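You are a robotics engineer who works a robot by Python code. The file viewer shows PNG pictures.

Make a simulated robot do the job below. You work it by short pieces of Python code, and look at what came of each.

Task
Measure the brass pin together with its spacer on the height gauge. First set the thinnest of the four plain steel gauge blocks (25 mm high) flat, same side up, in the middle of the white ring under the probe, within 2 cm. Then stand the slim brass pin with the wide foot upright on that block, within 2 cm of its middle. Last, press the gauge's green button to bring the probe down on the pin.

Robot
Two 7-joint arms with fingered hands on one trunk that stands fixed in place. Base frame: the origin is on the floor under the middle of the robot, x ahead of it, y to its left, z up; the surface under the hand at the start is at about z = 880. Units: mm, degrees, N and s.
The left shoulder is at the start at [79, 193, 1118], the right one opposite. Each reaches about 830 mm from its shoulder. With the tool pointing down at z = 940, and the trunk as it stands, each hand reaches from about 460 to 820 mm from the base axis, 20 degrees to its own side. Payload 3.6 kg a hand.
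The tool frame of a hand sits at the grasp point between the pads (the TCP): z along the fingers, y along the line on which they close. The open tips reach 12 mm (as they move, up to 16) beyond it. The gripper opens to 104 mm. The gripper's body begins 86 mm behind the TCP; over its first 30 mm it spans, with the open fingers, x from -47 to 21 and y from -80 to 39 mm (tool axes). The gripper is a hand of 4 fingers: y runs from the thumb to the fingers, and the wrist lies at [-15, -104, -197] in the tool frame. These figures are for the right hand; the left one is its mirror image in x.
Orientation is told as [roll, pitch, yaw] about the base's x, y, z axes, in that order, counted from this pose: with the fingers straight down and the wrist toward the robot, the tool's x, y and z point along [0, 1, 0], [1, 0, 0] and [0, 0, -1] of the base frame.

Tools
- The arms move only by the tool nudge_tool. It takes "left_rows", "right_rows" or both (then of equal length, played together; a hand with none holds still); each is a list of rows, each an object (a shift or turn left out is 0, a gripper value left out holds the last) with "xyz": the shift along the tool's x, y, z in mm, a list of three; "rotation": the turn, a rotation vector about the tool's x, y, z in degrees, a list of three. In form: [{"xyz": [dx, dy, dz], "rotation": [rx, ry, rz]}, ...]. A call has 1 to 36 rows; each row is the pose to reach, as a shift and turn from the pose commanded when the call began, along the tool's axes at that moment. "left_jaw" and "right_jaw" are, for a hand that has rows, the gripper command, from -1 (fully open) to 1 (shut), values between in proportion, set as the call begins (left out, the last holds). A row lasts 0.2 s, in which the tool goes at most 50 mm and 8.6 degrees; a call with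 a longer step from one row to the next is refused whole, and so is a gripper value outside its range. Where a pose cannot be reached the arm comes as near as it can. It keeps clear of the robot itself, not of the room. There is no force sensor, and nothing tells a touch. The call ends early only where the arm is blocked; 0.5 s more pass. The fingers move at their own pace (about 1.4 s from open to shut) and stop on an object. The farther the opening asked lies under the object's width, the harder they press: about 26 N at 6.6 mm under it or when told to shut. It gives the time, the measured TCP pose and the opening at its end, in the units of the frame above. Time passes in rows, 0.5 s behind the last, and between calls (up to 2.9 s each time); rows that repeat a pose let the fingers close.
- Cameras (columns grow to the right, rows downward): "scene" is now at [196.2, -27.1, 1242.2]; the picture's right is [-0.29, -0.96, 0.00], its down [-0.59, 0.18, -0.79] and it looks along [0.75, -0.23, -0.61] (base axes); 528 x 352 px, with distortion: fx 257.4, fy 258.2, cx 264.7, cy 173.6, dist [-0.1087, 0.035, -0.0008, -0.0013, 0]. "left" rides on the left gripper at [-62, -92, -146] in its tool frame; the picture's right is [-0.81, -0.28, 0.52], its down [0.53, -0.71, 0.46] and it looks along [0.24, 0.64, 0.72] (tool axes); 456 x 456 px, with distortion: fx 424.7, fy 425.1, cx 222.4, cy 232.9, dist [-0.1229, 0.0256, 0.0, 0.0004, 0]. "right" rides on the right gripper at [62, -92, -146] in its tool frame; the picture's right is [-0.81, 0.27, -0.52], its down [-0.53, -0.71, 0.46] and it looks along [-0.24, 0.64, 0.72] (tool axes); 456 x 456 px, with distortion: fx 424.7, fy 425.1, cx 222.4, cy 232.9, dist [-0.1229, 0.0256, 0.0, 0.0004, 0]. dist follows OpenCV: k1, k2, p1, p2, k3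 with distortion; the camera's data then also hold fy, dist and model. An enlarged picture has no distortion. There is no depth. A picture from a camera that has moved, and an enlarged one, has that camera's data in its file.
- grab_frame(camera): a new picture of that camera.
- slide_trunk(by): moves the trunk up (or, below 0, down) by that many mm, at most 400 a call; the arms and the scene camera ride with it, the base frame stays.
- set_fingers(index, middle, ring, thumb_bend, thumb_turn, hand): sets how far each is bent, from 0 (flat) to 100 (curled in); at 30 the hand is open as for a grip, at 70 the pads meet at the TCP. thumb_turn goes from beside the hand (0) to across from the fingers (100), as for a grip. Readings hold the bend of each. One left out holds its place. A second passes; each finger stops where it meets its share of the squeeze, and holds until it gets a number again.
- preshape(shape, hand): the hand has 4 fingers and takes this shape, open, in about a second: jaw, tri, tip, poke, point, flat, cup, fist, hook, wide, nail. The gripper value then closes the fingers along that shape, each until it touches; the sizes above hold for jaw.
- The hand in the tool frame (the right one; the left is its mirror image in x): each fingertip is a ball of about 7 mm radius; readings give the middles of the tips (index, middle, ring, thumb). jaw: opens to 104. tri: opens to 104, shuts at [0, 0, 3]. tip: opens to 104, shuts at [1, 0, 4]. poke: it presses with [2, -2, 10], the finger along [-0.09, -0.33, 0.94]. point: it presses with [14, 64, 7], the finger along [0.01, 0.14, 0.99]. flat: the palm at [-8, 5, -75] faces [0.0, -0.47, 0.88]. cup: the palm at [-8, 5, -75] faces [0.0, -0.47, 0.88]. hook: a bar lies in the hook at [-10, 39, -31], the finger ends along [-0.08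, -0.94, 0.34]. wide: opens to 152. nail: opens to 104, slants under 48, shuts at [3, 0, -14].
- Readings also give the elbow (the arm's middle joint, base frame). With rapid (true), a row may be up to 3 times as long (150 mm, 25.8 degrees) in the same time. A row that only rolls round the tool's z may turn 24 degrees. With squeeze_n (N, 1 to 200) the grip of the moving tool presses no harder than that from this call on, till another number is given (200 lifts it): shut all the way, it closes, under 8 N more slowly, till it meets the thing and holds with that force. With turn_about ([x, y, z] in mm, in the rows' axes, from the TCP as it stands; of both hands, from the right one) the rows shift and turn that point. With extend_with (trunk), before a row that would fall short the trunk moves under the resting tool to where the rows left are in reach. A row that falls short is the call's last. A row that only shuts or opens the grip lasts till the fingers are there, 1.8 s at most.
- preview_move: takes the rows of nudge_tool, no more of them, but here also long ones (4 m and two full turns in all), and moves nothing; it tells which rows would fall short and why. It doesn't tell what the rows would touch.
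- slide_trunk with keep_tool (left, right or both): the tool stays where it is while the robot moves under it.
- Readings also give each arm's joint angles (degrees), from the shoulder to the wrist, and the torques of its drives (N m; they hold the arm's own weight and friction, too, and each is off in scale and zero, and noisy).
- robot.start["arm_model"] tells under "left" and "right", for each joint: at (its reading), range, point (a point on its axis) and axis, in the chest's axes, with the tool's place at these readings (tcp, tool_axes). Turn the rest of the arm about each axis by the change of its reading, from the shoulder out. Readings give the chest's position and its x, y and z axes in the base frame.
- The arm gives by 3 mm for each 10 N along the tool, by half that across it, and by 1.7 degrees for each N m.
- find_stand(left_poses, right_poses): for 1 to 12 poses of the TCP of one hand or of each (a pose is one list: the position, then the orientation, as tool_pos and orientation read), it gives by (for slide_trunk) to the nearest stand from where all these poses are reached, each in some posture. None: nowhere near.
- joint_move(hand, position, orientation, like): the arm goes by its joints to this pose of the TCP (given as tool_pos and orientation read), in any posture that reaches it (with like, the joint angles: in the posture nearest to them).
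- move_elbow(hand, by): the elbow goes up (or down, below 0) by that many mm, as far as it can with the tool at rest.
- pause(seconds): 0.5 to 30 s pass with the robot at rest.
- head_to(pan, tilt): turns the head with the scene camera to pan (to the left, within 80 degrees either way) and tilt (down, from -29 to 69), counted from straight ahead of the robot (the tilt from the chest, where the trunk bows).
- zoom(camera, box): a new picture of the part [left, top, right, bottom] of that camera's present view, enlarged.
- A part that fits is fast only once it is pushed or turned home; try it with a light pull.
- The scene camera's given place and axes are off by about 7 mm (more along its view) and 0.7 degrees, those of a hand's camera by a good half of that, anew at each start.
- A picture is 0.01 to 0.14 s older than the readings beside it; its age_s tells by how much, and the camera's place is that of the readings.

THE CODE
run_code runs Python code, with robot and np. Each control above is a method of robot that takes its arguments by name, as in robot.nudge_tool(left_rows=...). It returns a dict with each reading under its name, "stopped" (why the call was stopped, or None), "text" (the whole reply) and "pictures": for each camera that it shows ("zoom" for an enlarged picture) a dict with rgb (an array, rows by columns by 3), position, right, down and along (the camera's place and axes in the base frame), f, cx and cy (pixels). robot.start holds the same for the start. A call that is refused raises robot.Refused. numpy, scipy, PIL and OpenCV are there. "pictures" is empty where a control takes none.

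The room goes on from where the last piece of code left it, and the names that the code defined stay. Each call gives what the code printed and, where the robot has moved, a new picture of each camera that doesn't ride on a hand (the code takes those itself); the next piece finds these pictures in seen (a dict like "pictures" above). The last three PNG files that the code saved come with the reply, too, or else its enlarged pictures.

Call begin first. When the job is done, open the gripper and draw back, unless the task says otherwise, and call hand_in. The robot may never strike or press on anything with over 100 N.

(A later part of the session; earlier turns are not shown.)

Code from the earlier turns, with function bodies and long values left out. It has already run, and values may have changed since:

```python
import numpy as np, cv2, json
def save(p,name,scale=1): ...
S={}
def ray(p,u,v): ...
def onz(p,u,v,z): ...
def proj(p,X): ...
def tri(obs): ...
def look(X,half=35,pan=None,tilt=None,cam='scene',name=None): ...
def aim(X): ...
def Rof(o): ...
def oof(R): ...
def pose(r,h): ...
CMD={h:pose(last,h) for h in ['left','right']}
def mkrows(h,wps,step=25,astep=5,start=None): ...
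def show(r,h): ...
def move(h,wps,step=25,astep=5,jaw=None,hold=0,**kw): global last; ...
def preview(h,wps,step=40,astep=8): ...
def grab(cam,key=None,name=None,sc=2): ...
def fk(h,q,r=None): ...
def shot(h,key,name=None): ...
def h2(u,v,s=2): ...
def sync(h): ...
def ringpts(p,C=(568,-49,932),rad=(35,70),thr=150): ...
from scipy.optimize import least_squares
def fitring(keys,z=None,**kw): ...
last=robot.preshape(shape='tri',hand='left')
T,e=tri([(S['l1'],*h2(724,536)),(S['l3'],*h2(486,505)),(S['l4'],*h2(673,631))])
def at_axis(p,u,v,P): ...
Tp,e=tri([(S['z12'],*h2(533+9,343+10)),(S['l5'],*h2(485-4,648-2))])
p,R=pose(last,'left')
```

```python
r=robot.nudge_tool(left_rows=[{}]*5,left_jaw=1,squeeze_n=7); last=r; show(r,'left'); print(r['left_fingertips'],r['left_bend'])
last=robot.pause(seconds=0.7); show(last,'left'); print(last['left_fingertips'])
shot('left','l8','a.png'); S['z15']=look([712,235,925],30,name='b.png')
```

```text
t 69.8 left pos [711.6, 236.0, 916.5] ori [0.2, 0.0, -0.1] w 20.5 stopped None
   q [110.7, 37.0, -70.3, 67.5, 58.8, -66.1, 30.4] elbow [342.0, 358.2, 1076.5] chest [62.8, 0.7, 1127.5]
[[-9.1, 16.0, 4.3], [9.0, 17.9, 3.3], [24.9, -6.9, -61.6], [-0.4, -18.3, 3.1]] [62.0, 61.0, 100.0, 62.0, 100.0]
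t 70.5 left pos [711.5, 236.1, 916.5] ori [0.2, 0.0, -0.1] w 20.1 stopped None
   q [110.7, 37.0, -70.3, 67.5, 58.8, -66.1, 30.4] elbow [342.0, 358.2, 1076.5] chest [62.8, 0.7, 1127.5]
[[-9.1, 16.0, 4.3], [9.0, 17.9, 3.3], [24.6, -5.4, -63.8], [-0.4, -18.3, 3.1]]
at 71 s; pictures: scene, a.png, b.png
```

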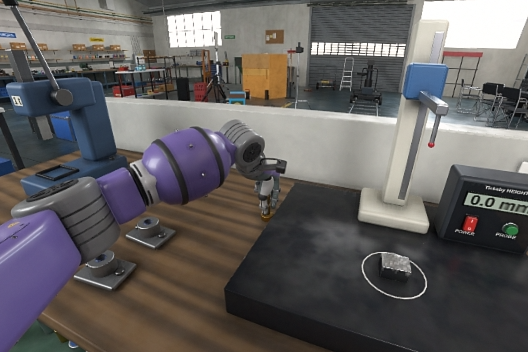

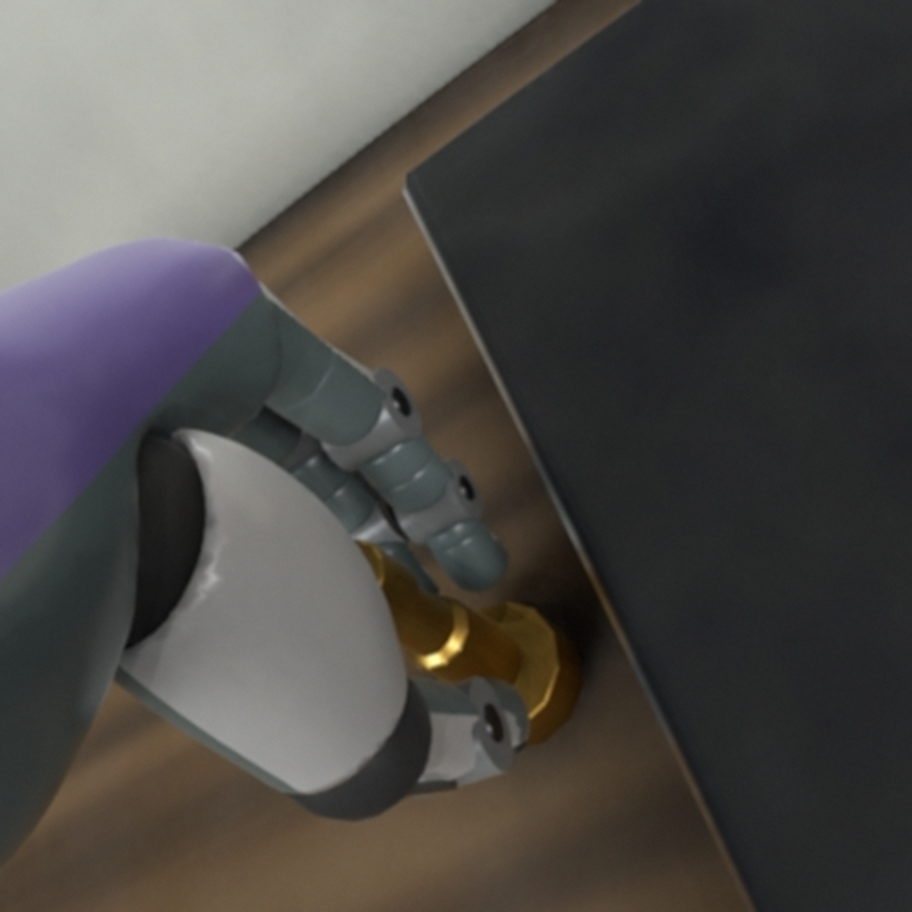

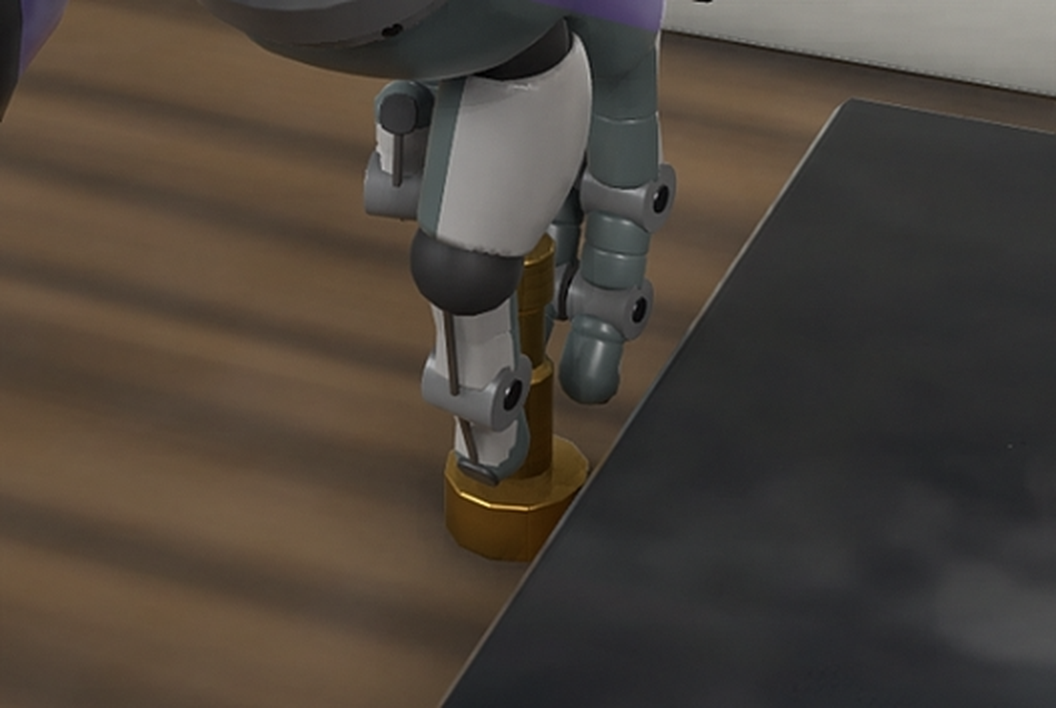

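```python
last=robot.pause(seconds=2); show(last,'left'); print(last['left_fingertips'],last['left_bend'],last['left_joint torques'])
z=robot.zoom(camera='left',box=[160,230,310,380])['pictures']['zoom']; S['lz1']=z; save(z,'a.png',2)
S['z16']=look([712,235,920],18,name='b.png')
```

```text
t 72.5 left pos [711.6, 236.0, 916.5] ori [0.2, 0.0, -0.1] w 20.3 stopped None
   q [110.7, 37.0, -70.3, 67.5, 58.8, -66.1, 30.4] elbow [342.0, 358.2, 1076.5] chest [62.8, 0.7, 1127.5]
[[-9.1, 16.0, 4.3], [9.0, 17.9, 3.3], [24.6, -5.4, -63.8], [-0.4, -18.3, 3.1]] [62.0, 62.0, 100.0, 62.0, 100.0] [14.69, 1.92, 6.19, 1.5, -0.34, 0.37, 0.28]
at 73 s; pictures: scene, a.png, b.png
```

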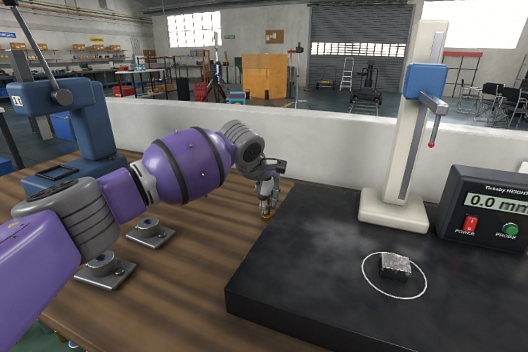

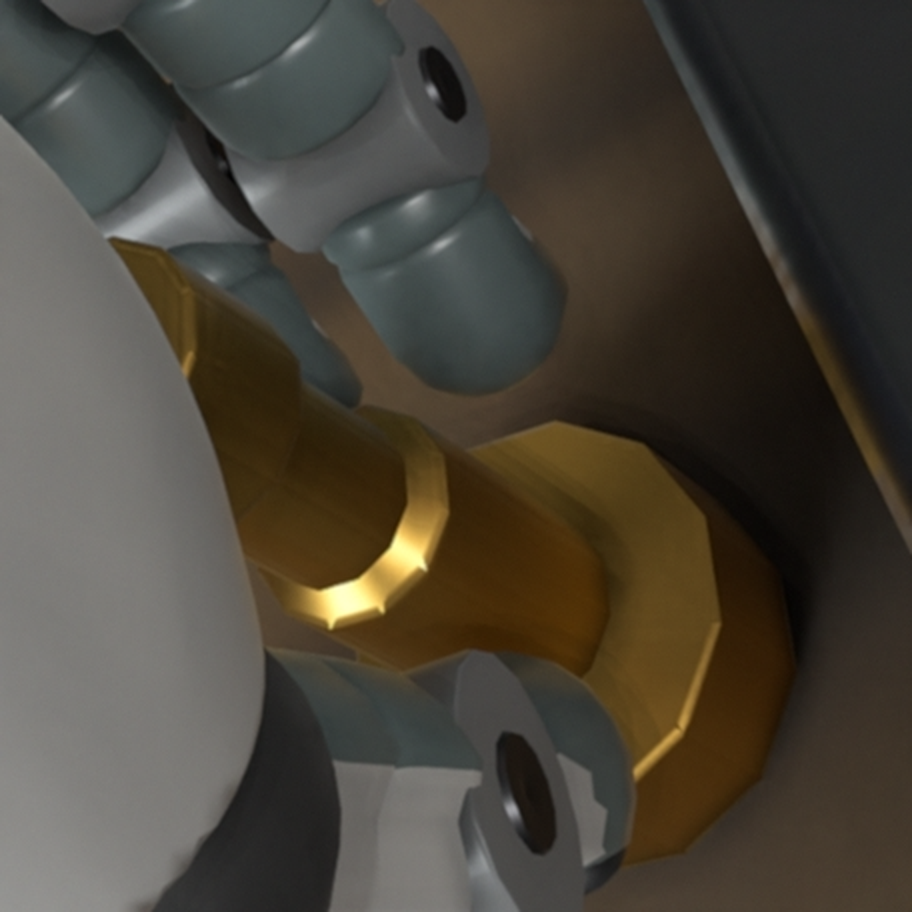

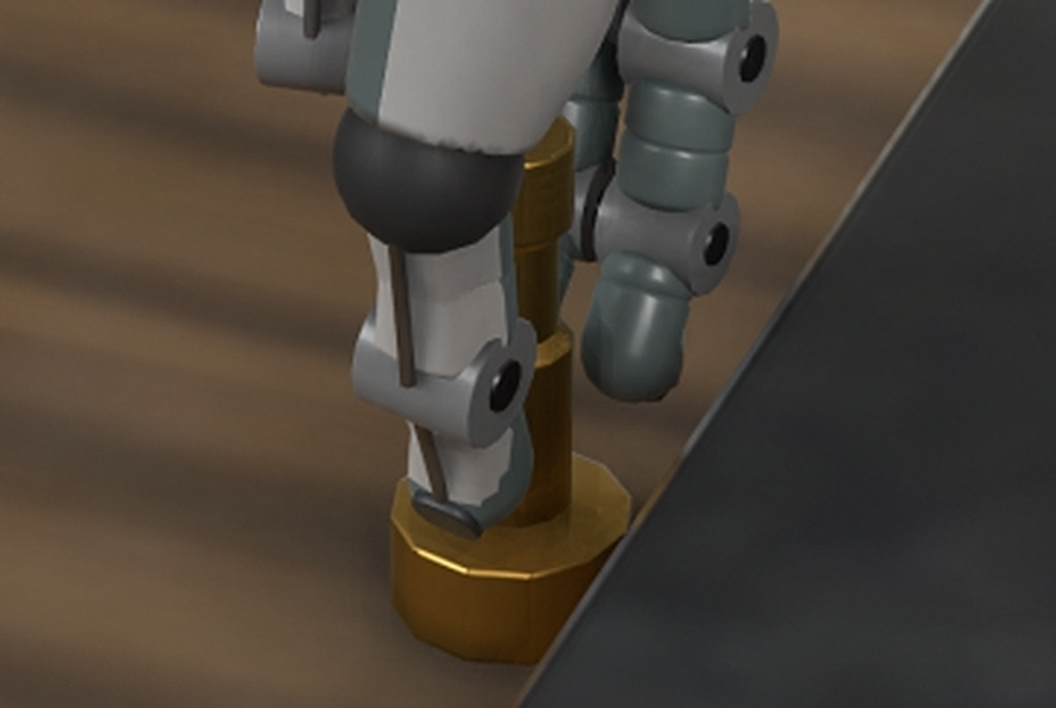

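```python
r=robot.nudge_tool(left_rows=[{}]*4,left_jaw=1,squeeze_n=14); last=r; show(r,'left'); print(r['left_fingertips'],r['left_bend'])
z=robot.zoom(camera='left',box=[160,230,310,380])['pictures']['zoom']; S['lz2']=z; save(z,'a.png',2)
GRIPL=pose(last,'left')
sync('left'); p0=CMD['left'][0]
move('left',[(p0+[0,0,8],CMD['left'][1])],step=3,hold=3); print(last['left_fingertips'])
z=robot.zoom(camera='left',box=[160,230,310,380])['pictures']['zoom']; S['lz3']=z; save(z,'b.png',2)
S['z17']=look([712,235,920],18,name='c.png')
```

```text
t 73.4 left pos [711.6, 236.2, 916.4] ori [0.2, 0.1, -0.1] w 19.7 stopped None
   q [110.7, 37.0, -70.3, 67.5, 58.8, -66.1, 30.4] elbow [342.0, 358.2, 1076.5] chest [62.8, 0.7, 1127.5]
[[-9.3, 14.9, 4.0], [8.9, 17.4, 2.1], [25.3, -3.8, -64.4], [-1.3, -18.0, 3.0]] [64.0, 63.0, 100.0, 62.0, 100.0]
t 74.7 left pos [711.7, 234.6, 924.6] ori [0.2, 0.1, -0.1] w 18.4 stopped None
   q [111.5, 37.0, -69.9, 67.5, 59.1, -67.2, 30.0] elbow [341.5, 355.4, 1083.1] chest [62.9, 0.7, 1127.5]
[[-9.3, 14.9, 4.0], [8.9, 17.4, 2.1], [25.3, -3.8, -64.4], [-1.2, -17.7, 3.1]]
at 75 s; pictures: scene, a.png, b.png, c.png
```

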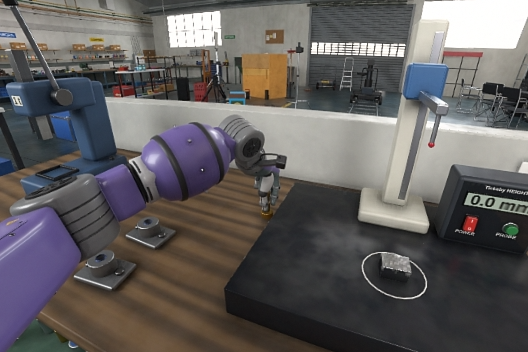

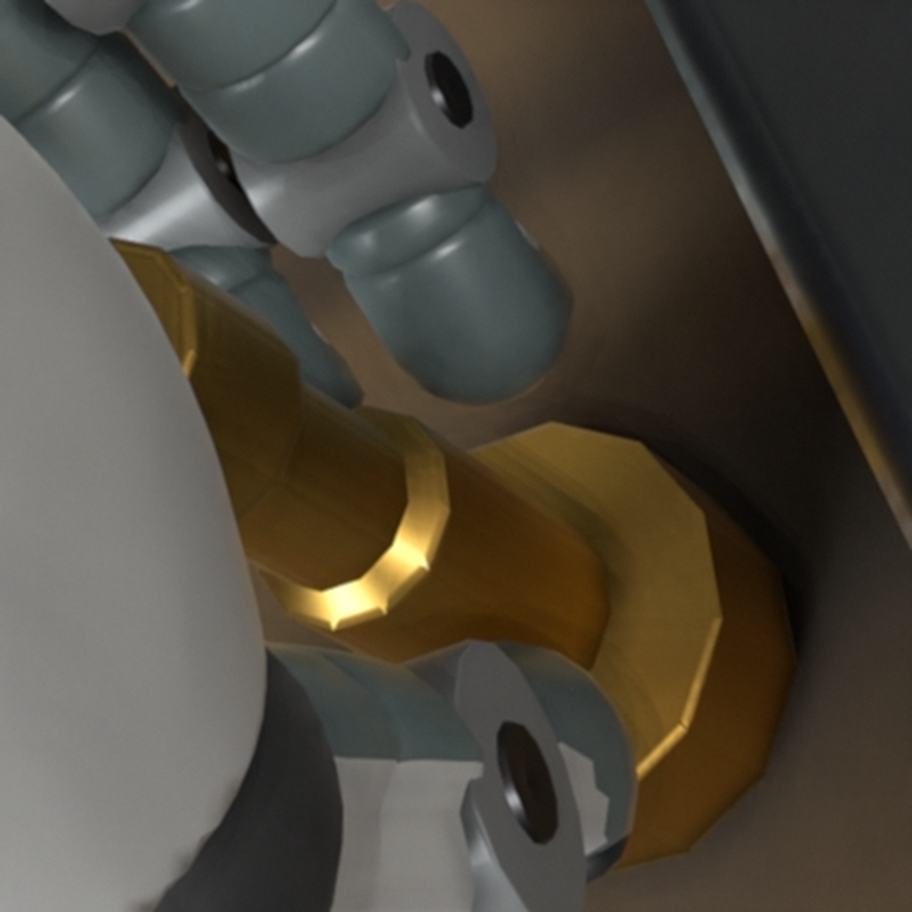

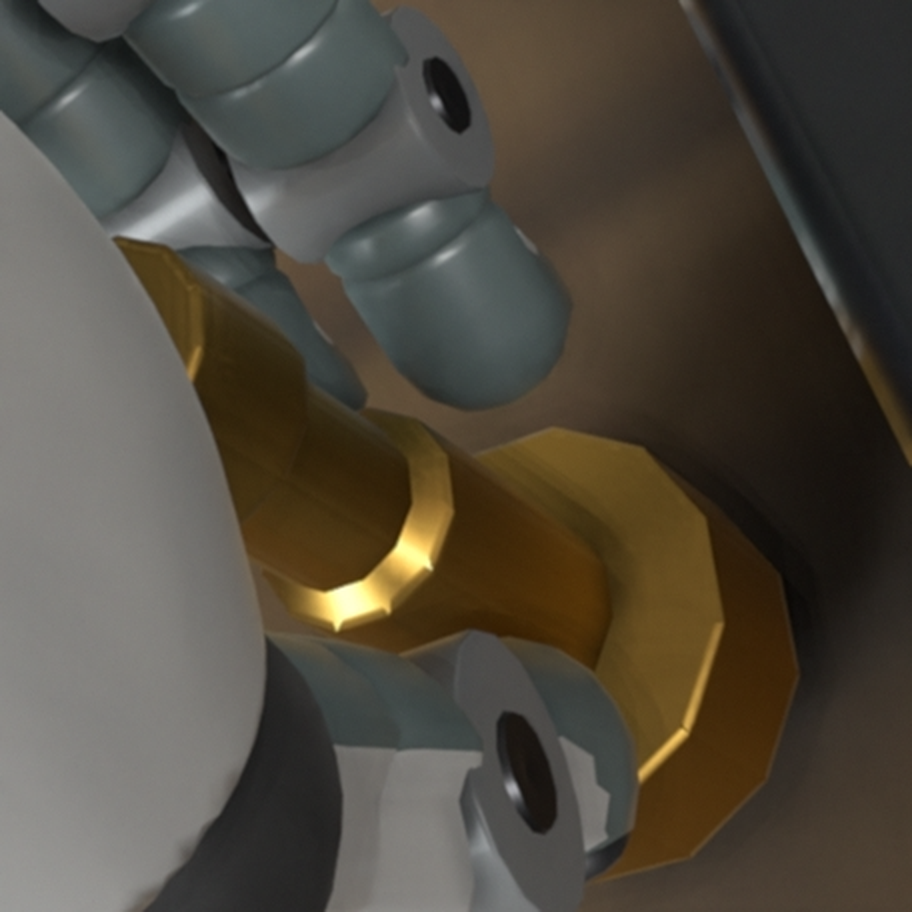

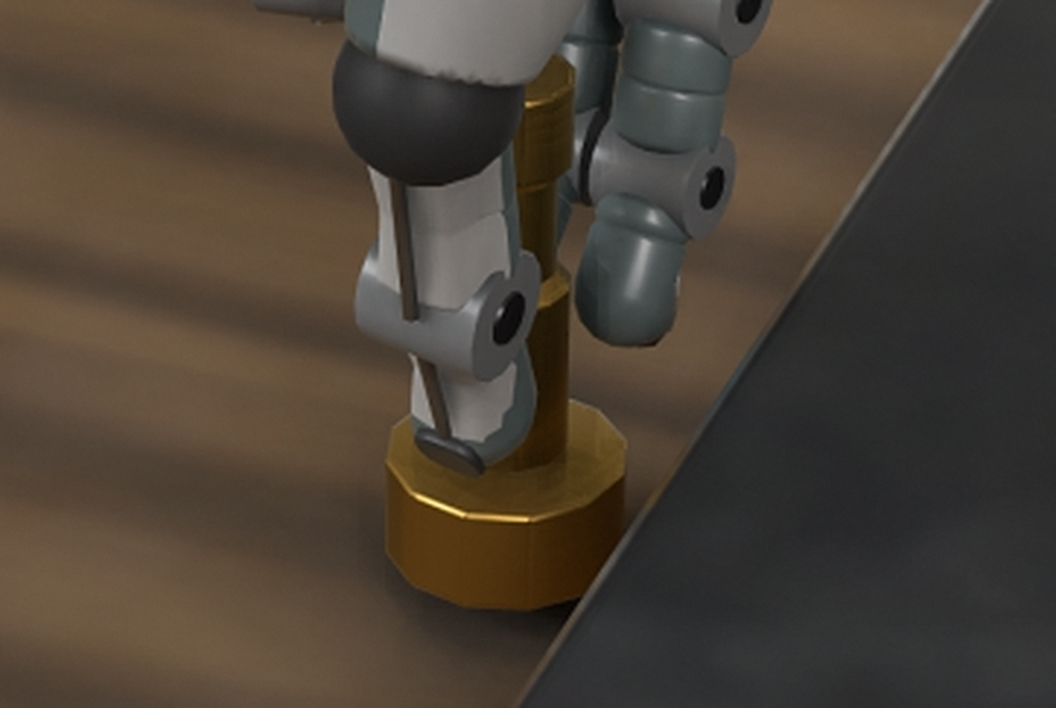

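```python
last=robot.pause(seconds=3); show(last,'left'); print(last['left_fingertips'])
z=robot.zoom(camera='left',box=[160,230,310,380])['pictures']['zoom']; S['lz4']=z; save(z,'a.png',2)
def diffshift(a,b,box):
    x0,y0,x1,y1=box
    A=cv2.cvtColor(a['rgb'],cv2.COLOR_RGB2GRAY);B=cv2.cvtColor(b['rgb'],cv2.COLOR_RGB2GRAY)
    m=cv2.matchTemplate(B,A[y0:y1,x0:x1],cv2.TM_CCOEFF_NORMED);_,mx,_,l=cv2.minMaxLoc(m);return l[0]-x0,l[1]-y0,round(mx,2)
print(diffshift(S['lz3'],S['lz4'],(150,230,235,315)),diffshift(S['lz3'],S['lz4'],(320,240,380,380)))
```

```text
t 77.7 left pos [711.7, 234.5, 924.4] ori [0.2, 0.1, -0.1] w 18.3 stopped None
   q [111.5, 37.0, -69.9, 67.5, 59.1, -67.1, 30.1] elbow [341.5, 355.4, 1083.1] chest [62.9, 0.7, 1127.5]
[[-9.3, 14.9, 4.0], [8.9, 17.4, 2.1], [25.3, -3.8, -64.4], [-1.2, -17.7, 3.1]]
(0, 0, 1.0) (0, 0, 1.0)
at 78 s; pictures: scene, a.png
```

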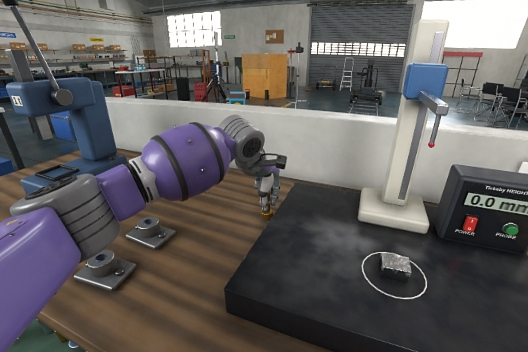

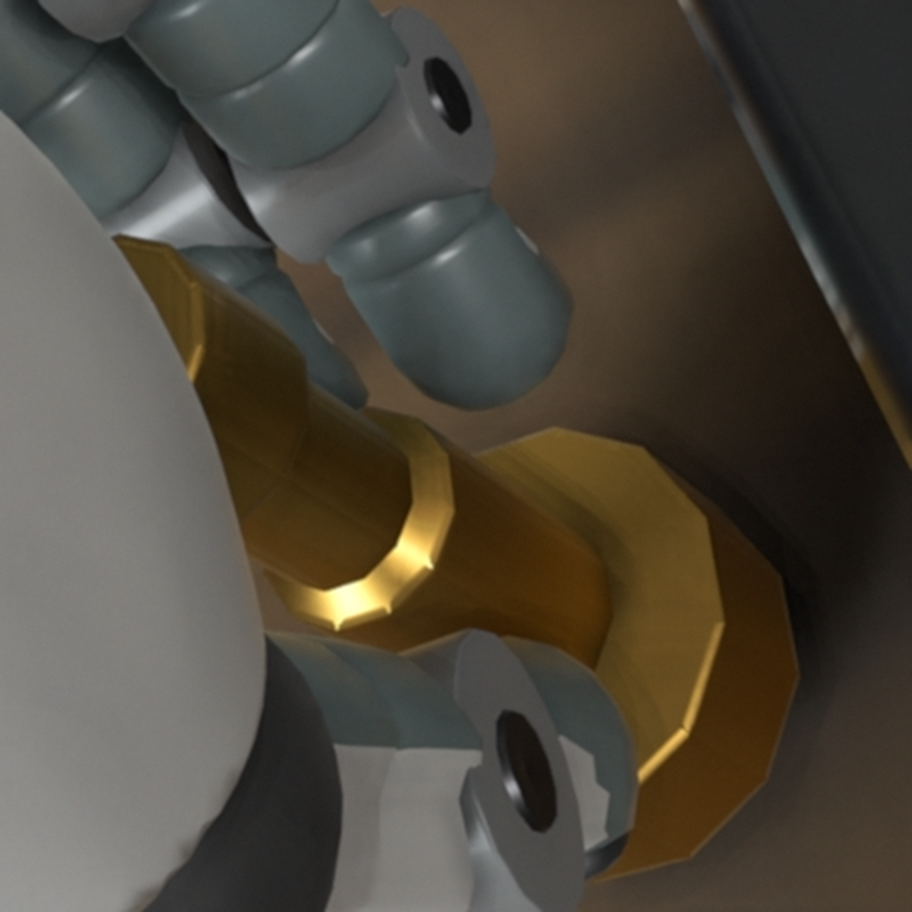

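```python
sync('left')
move('left',[([712,236,1015],[0.2,0.1,0])],step=10,hold=1)
z=robot.zoom(camera='left',box=[160,230,310,380])['pictures']['zoom']; print(diffshift(S['lz3'],z,(150,230,235,315)))
move('left',[([575,110,1015],[0.2,0.1,0]),([562,30,1015],[0.2,0.1,0])],step=14,hold=2)
z=robot.zoom(camera='left',box=[160,230,310,380])['pictures']['zoom']; print(diffshift(S['lz3'],z,(150,230,235,315)))
shot('left','l9','a.png')
robot.head_to(pan=-3,tilt=25); grab('scene','s4','b.png')
```

```text
t 80.1 left pos [713.3, 235.1, 1017.1] ori [0.2, 0.1, -0.1] w 18.3 stopped None
   q [120.1, 34.3, -66.2, 63.4, 61.9, -76.5, 25.8] elbow [353.2, 348.2, 1123.2] chest [62.9, 0.7, 1127.5]
(0, 0, 1.0)
t 84.8 left pos [562.7, 28.0, 1014.9] ori [0.3, 0.1, -0.1] w 18.3 stopped None
   q [120.4, 25.8, -70.8, 103.2, 56.9, -97.8, 69.2] elbow [372.1, 304.5, 1120.3] chest [62.5, -0.7, 1127.7]
(0, 0, 0.88)
at 86 s; pictures: scene, a.png, b.png
```

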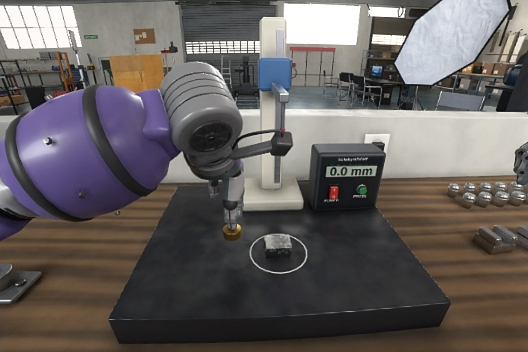

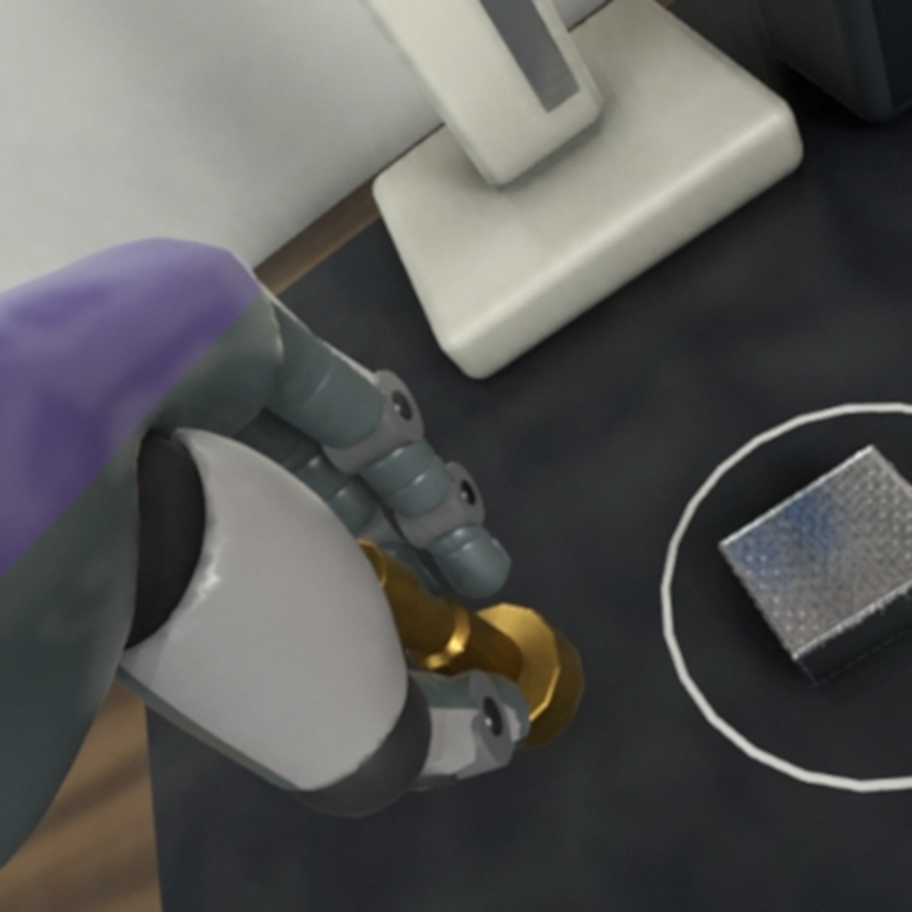

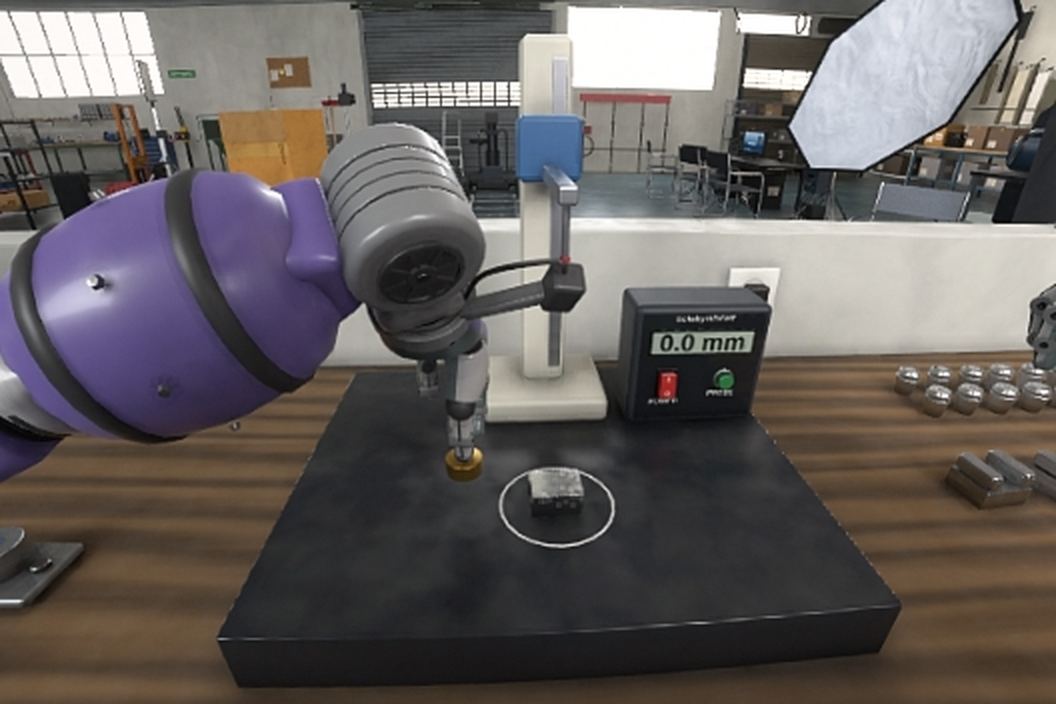

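```python
for zz in (966,969):
    cs=[onz(S['l9'],*h2(u,v),zz) for u,v in [(720,545),(868,446),(793,657)]]; print(np.array(cs),(cs[1]+cs[2])/2)
print(fitring(['l9'],z=941,rad=(44,58)),fitring(['l9'],z=944,rad=(44,58)))
sync('left')
move('left',[([566,-47,1012],[0.2,0.1,0])],step=9,hold=3)
shot('left','l10','a.png')
S['z18']=look([565,-48,985],35,name='b.png')
z=robot.zoom(camera='left',box=[160,230,360,430])['pictures']['zoom']; S['lz5']=z; save(z,'c.png',2)
```

```text
[[572.  -28.3 966. ]
 [574.3 -71.2 966. ]
 [538.3 -29.3 966. ]] [556.3 -50.2 966. ]
[[570.4 -28.3 969. ]
 [572.7 -70.6 969. ]
 [537.3 -29.4 969. ]] [555. -50. 969.]
(array([556.7, -52.6,  51.1, 932. ]), [947]) (array([555.5, -52.3,  50.4, 932. ]), [947])
t 88.5 left pos [566.9, -45.0, 1012.5] ori [0.2, 0.1, -0.1] w 18.1 stopped None
   q [122.3, 13.2, -73.3, 93.7, 54.8, -98.1, 72.5] elbow [387.5, 237.8, 1127.6] chest [62.5, -0.7, 1127.2]
at 89 s; pictures: scene, a.png, b.png, c.png
```

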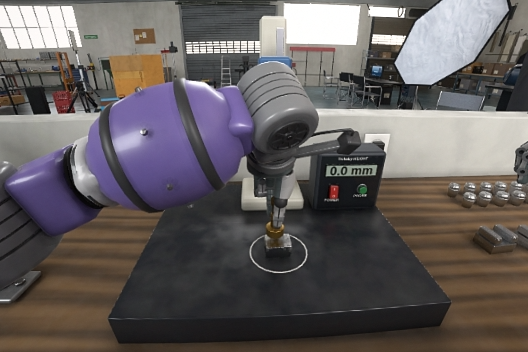

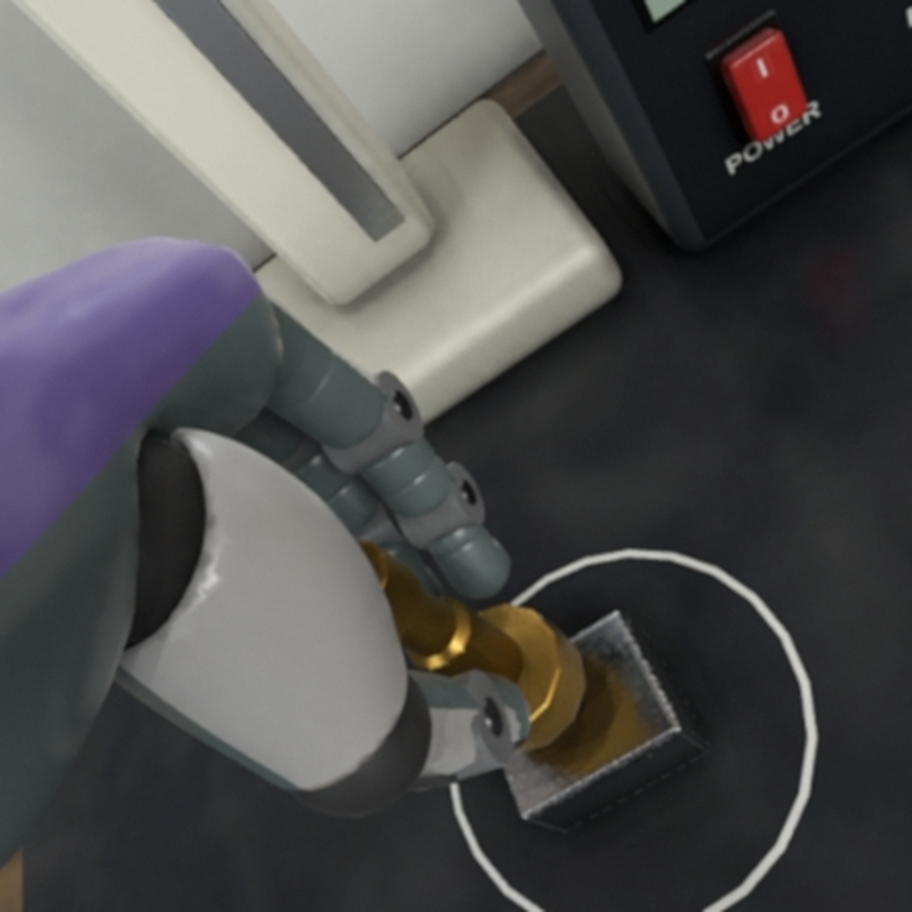

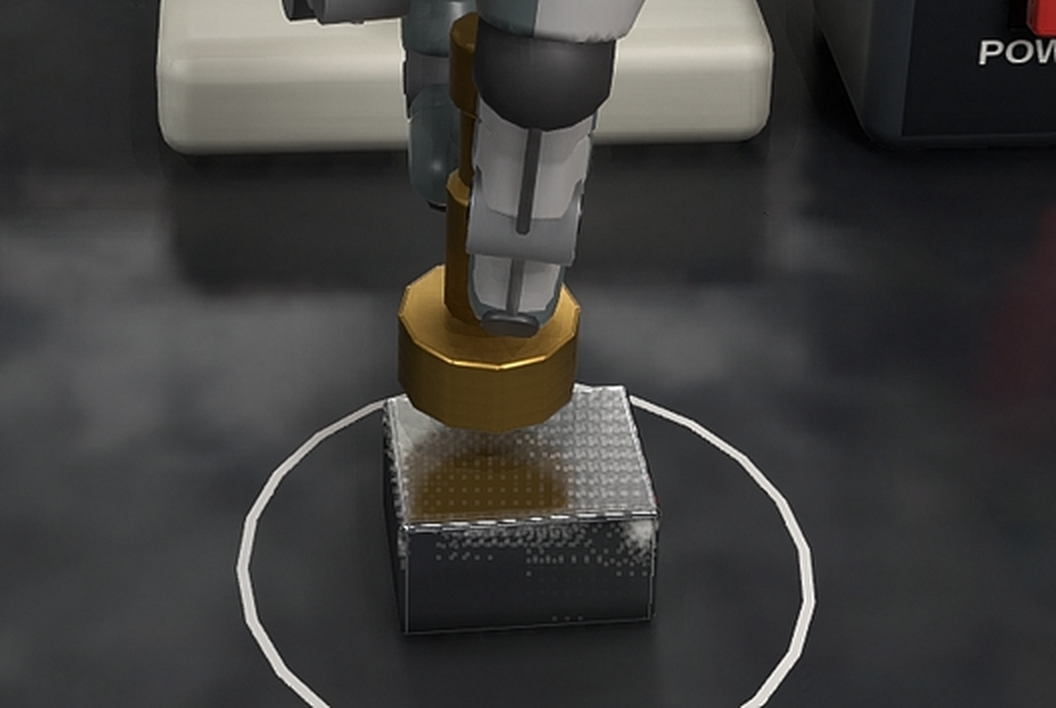

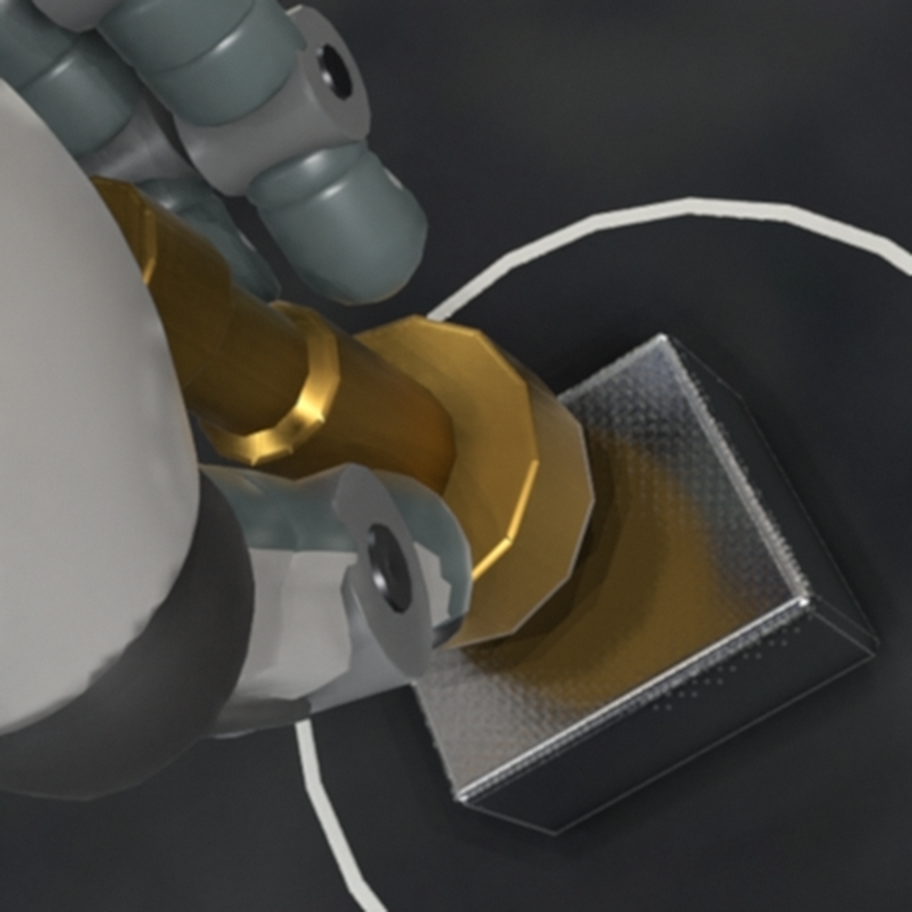

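```python
def circ(P,r=None):
    P=np.array(P)[:,:2]
    s=least_squares(lambda x:np.hypot(*(P-x[:2]).T)-(x[2] if r is None else r),[*P.mean(0)+[-5,8],16]);return s.x
zt=last['left_tool_pos'][2]; zb_=zt-36.5; print('pin bottom',zb_)
z=S['z18']
cs=np.array([onz(z,*h2(u,v),965.8) for u,v in [(386,398),(624,385),(660,515),(403,528)]]);print('scene block',cs.mean(0),cs)
print('scene foot',onz(z,*h2(486,378),zb_),onz(z,*h2(489,313),zb_+14))
print('scene ring',fitring(['z18'],z=940.8,rad=(46,56),thr=170))
z=S['lz5']
for dz in (0,3):
    cs=np.array([onz(z,*h2(u,v),965.8+dz) for u,v in [(662,335),(809,600),(458,800)]]);print('left block',(cs[0]+cs[2])/2,cs)
    B=[onz(z,*h2(u,v),zb_+dz) for u,v in [(581,424),(593,500),(572,577),(517,635)]];print('foot bottom',circ(B),circ(B,16))
    B=[onz(z,*h2(u,v),zb_+14+dz) for u,v in [(418,317),(481,331),(526,384),(536,462),(512,543)]];print('foot top',circ(B),circ(B,16))
    print('ring',fitring(['l10'],z=940.8+dz,C=(557,-51,941),rad=(46,56),thr=170))
```

```text
pin bottom 976.0
scene block [562.6 -46.5 965.8] [[579.3 -24.  965.8]
 [580.7 -67.8 965.8]
 [545.6 -69.2 965.8]
 [544.7 -25.1 965.8]]
scene foot [571.1 -41.4 976. ] [571.2 -41.7 990. ]
scene ring (array([563.1, -48.2,  50.6, 932. ]), [1572])
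left block [555.5 -49.  965.8] [[573.3 -70.2 965.8]
 [539.4 -71.8 965.8]
 [537.7 -27.7 965.8]]
foot bottom [563.5 -42.7  17.1] [562.7 -43.6  16. ]
foot top [563.3 -43.7  16.1] [563.3 -43.8  16. ]
ring (array([556.1, -50.6,  51.3, 932. ]), [974])
left block [554.3 -49.9 968.8] [[571.8 -70.8 968.8]
 [538.4 -72.3 968.8]
 [536.7 -28.9 968.8]]
foot bottom [562.  -43.8  16.8] [561.4 -44.5  16. ]
foot top [561.7 -44.8  15.8] [561.7 -44.6  16. ]
ring (array([555. , -51.4,  50.6, 932. ]), [974])
at 89 s; pictures: none, as the robot has not moved
```

```python
sync('left')
move('left',[([559.4,-51,1010],[0.2,0.1,0]),([559.4,-51,1006],[0.2,0.1,0])],step=4,hold=3)
S['z19']=look([565,-48,985],35,name='b.png')
z=robot.zoom(camera='left',box=[160,230,360,430])['pictures']['zoom']; S['lz6']=z; save(z,'c.png',2)
print(diffshift(S['lz5'],z,(110,150,175,235)),last['left_joint torques'])
```

```text
t 90.0 left pos [557.6, -51.3, 1005.8] ori [0.1, 0.1, 0.6] w 18.1 stopped None
   q [121.5, 12.5, -73.7, 95.1, 54.1, -99.0, 74.7] elbow [387.7, 231.9, 1122.6] chest [62.5, -0.6, 1127.2]
(0, 0, 0.95) [14.56, 0.48, 7.43, 0.36, -0.81, 0.2, 0.31]
at 90 s; pictures: scene, b.png, c.png
```

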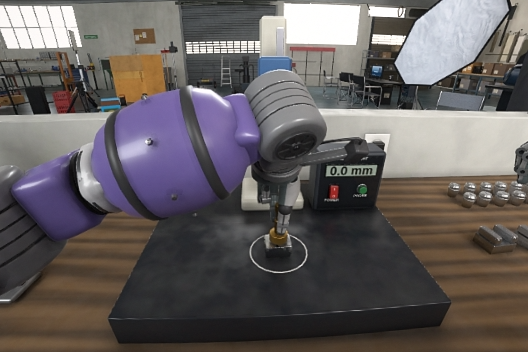

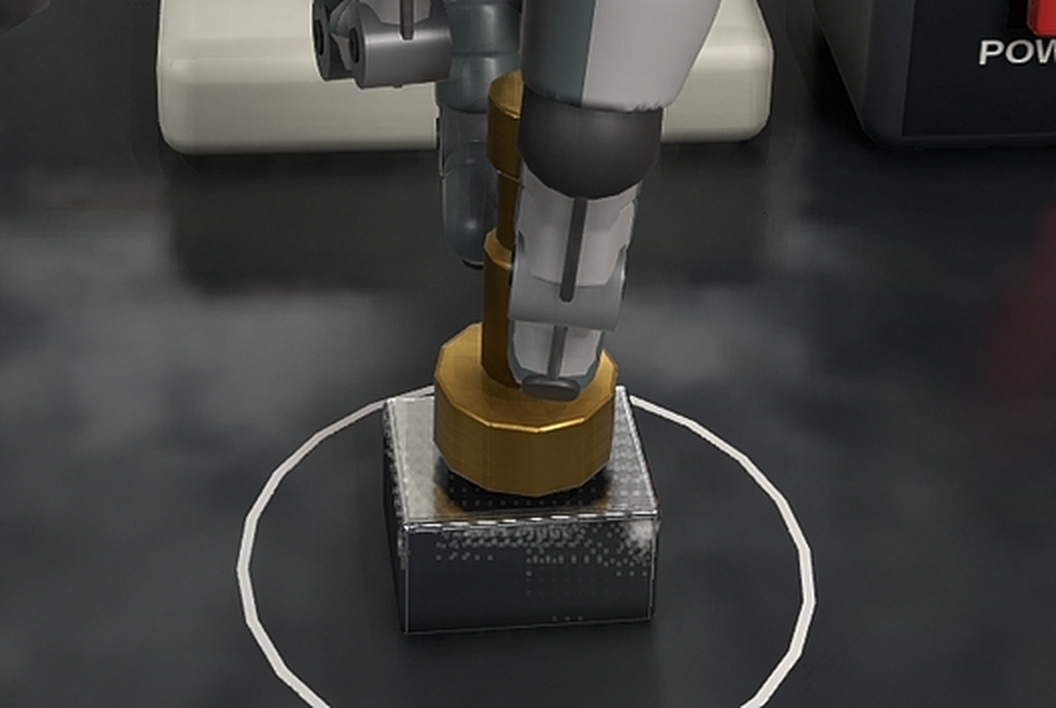

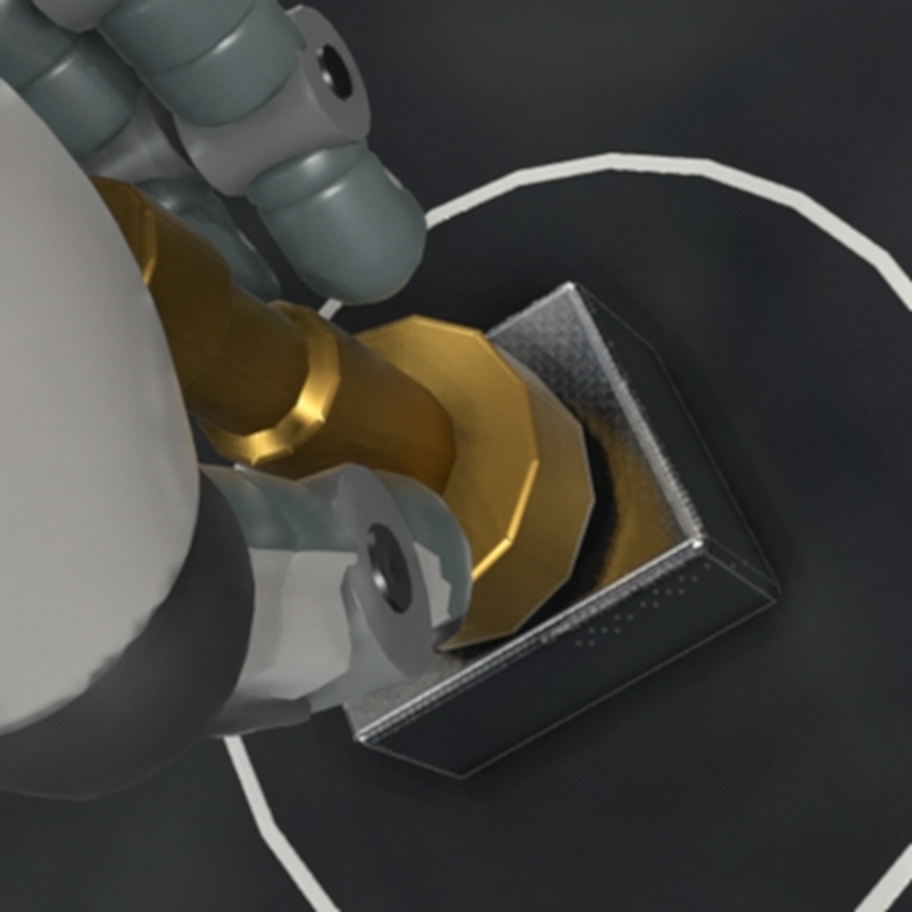

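```python
for z_ in [1004,1003,1002,1001]:
    move('left',[([560.3,-51,z_],[0.2,0.1,0])],step=4,hold=2); print('    tq',last['left_joint torques'])
    z=robot.zoom(camera='left',box=[160,230,360,430])['pictures']['zoom']; print('    ',diffshift(S['lz5'],z,(110,150,175,235)))
S['z20']=look([565,-48,985],35,name='b.png'); S['lz7']=z; save(z,'c.png',2)
```

```text
t 90.8 left pos [559.4, -51.4, 1003.9] ori [0.1, 0.1, 0.6] w 18.2 stopped None
   q [121.3, 12.5, -73.8, 95.0, 53.9, -98.8, 74.7] elbow [388.6, 231.8, 1120.7] chest [62.4, -0.6, 1127.2]
    tq [14.46, 1.3, 7.48, 0.28, -0.83, 0.19, 0.33]
     (0, 0, 0.95)
t 91.5 left pos [558.8, -51.2, 1003.4] ori [0.1, 0.1, 0.6] w 18.6 stopped None
   q [121.2, 12.5, -73.9, 95.0, 53.8, -98.7, 74.7] elbow [388.5, 233.4, 1118.6] chest [62.5, -0.6, 1127.2]
    tq [14.38, 1.1, 7.74, 0.36, -0.85, 0.26, 0.31]
     (0, 0, 0.94)
t 92.2 left pos [558.9, -51.4, 1001.3] ori [0.1, 0.1, 0.6] w 18.6 stopped None
   q [121.1, 12.6, -73.9, 95.0, 53.7, -98.6, 74.7] elbow [388.5, 233.4, 1118.6] chest [62.4, -0.6, 1127.2]
    tq [13.96, 1.3, 7.27, 0.29, -0.64, 0.18, 0.34]
     (-1, 1, 0.94)
t 92.9 left pos [558.9, -51.4, 1001.1] ori [0.1, 0.0, 0.6] w 18.6 stopped None
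   q [121.0, 12.6, -73.9, 95.1, 53.6, -98.6, 74.8] elbow [388.9, 232.3, 1118.5] chest [62.3, -0.6, 1127.2]
    tq [13.4, 0.9, 6.43, 0.64, -0.44, 0.04, 0.3]
     (-1, 1, 0.94)
at 93 s; pictures: scene, b.png, c.png
```

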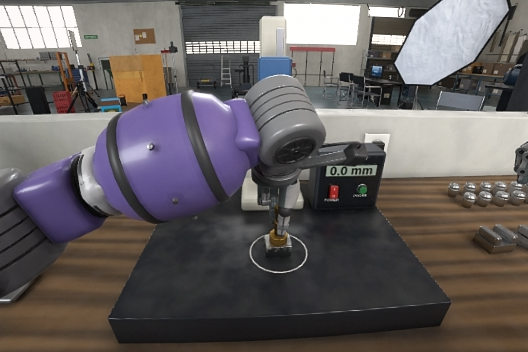

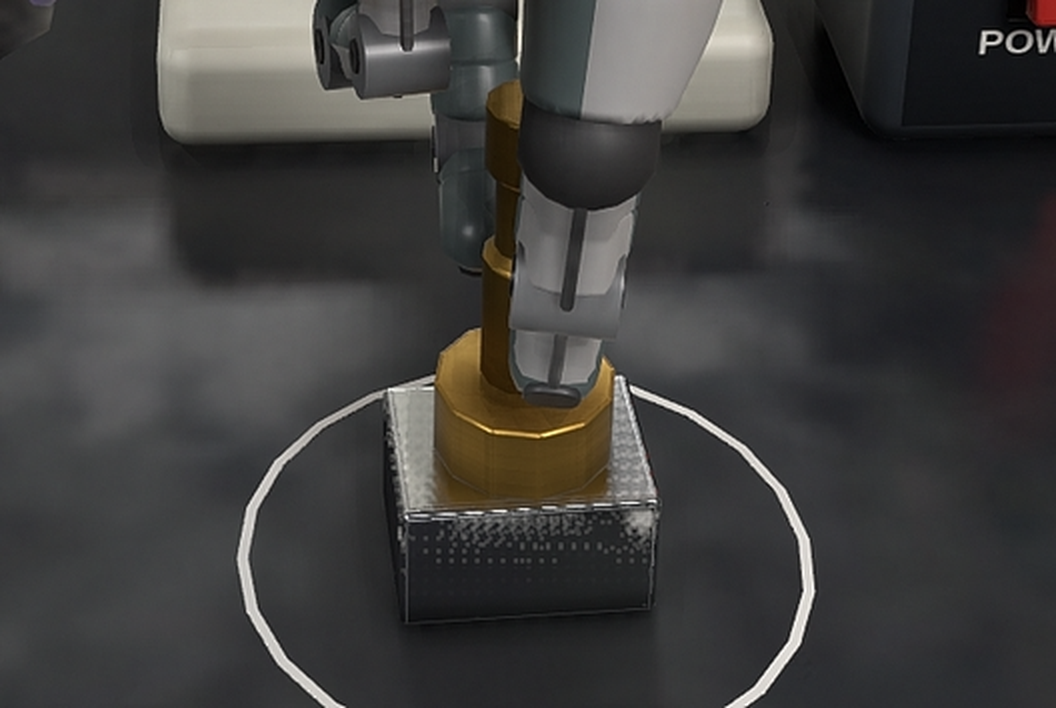

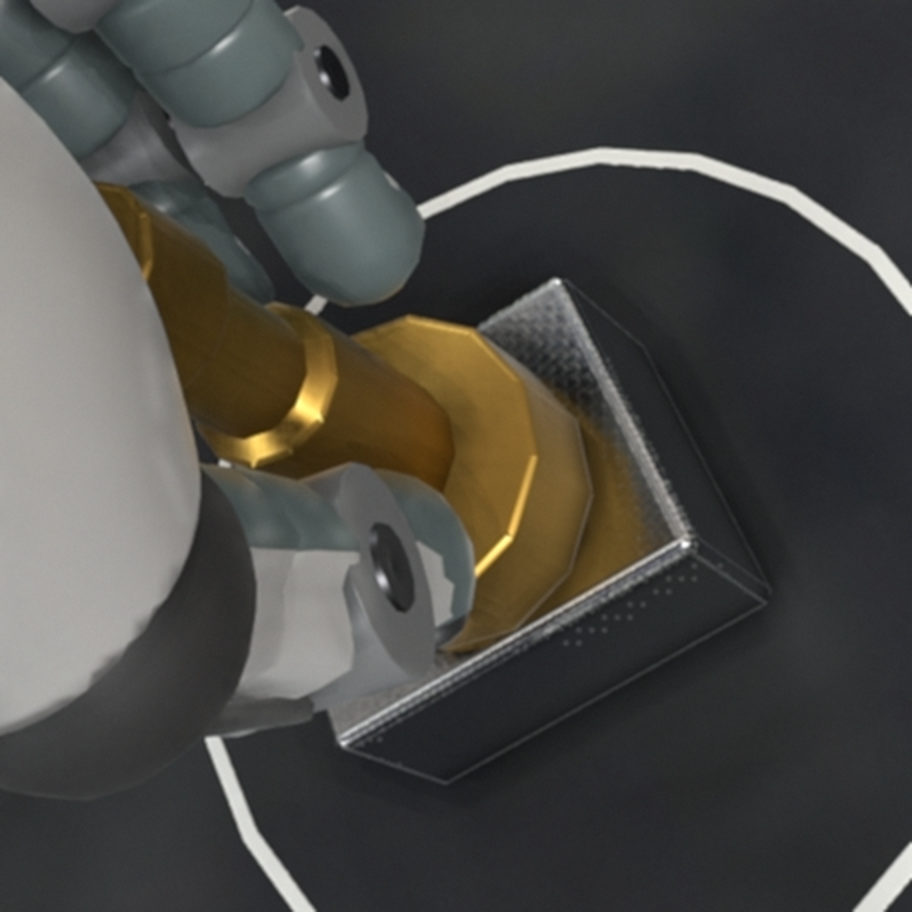

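```python
move('left',[([560.3,-51,1001.5],[0.2,0.1,0])],jaw=0.35,hold=5); print(last['left_fingertips'])
move('left',[CMD['left']],jaw=-0.25,hold=4); print(last['left_fingertips'])
shot('left','l11','a.png'); S['z21']=look([565,-48,995],35,name='b.png')
preview('left',[([560,60,1008],[0,0,0]),([560,260,1060],[0,0,0])])
```

```text
t 95.1 left pos [558.9, -51.4, 1000.9] ori [0.1, 0.1, 0.6] w 32.9 stopped None
   q [121.1, 12.5, -73.9, 95.0, 53.6, -98.6, 74.7] elbow [388.9, 232.3, 1118.5] chest [62.4, -0.6, 1127.2]
[[-9.6, 24.1, 4.0], [8.8, 23.9, 3.7], [25.0, -7.0, -55.9], [-0.6, -25.6, 3.2]]
t 96.9 left pos [558.9, -51.4, 1000.9] ori [0.1, 0.1, 0.6] w 65.2 stopped None
   q [121.0, 12.5, -73.9, 95.0, 53.6, -98.6, 74.7] elbow [388.9, 232.3, 1118.5] chest [62.4, -0.6, 1127.2]
[[-8.9, 38.2, 3.7], [9.5, 39.7, 4.3], [25.0, -7.0, -55.9], [0.7, -41.2, 3.4]]
every row is in reach
left fingertips at the last pose, as now bent (base frame): [[597.0, 251.0, 1055.0], [598.0, 269.0, 1055.0], [550.0, 285.0, 1115.0], [517.0, 260.0, 1056.0]]
at 97 s; pictures: scene, a.png, b.png
```

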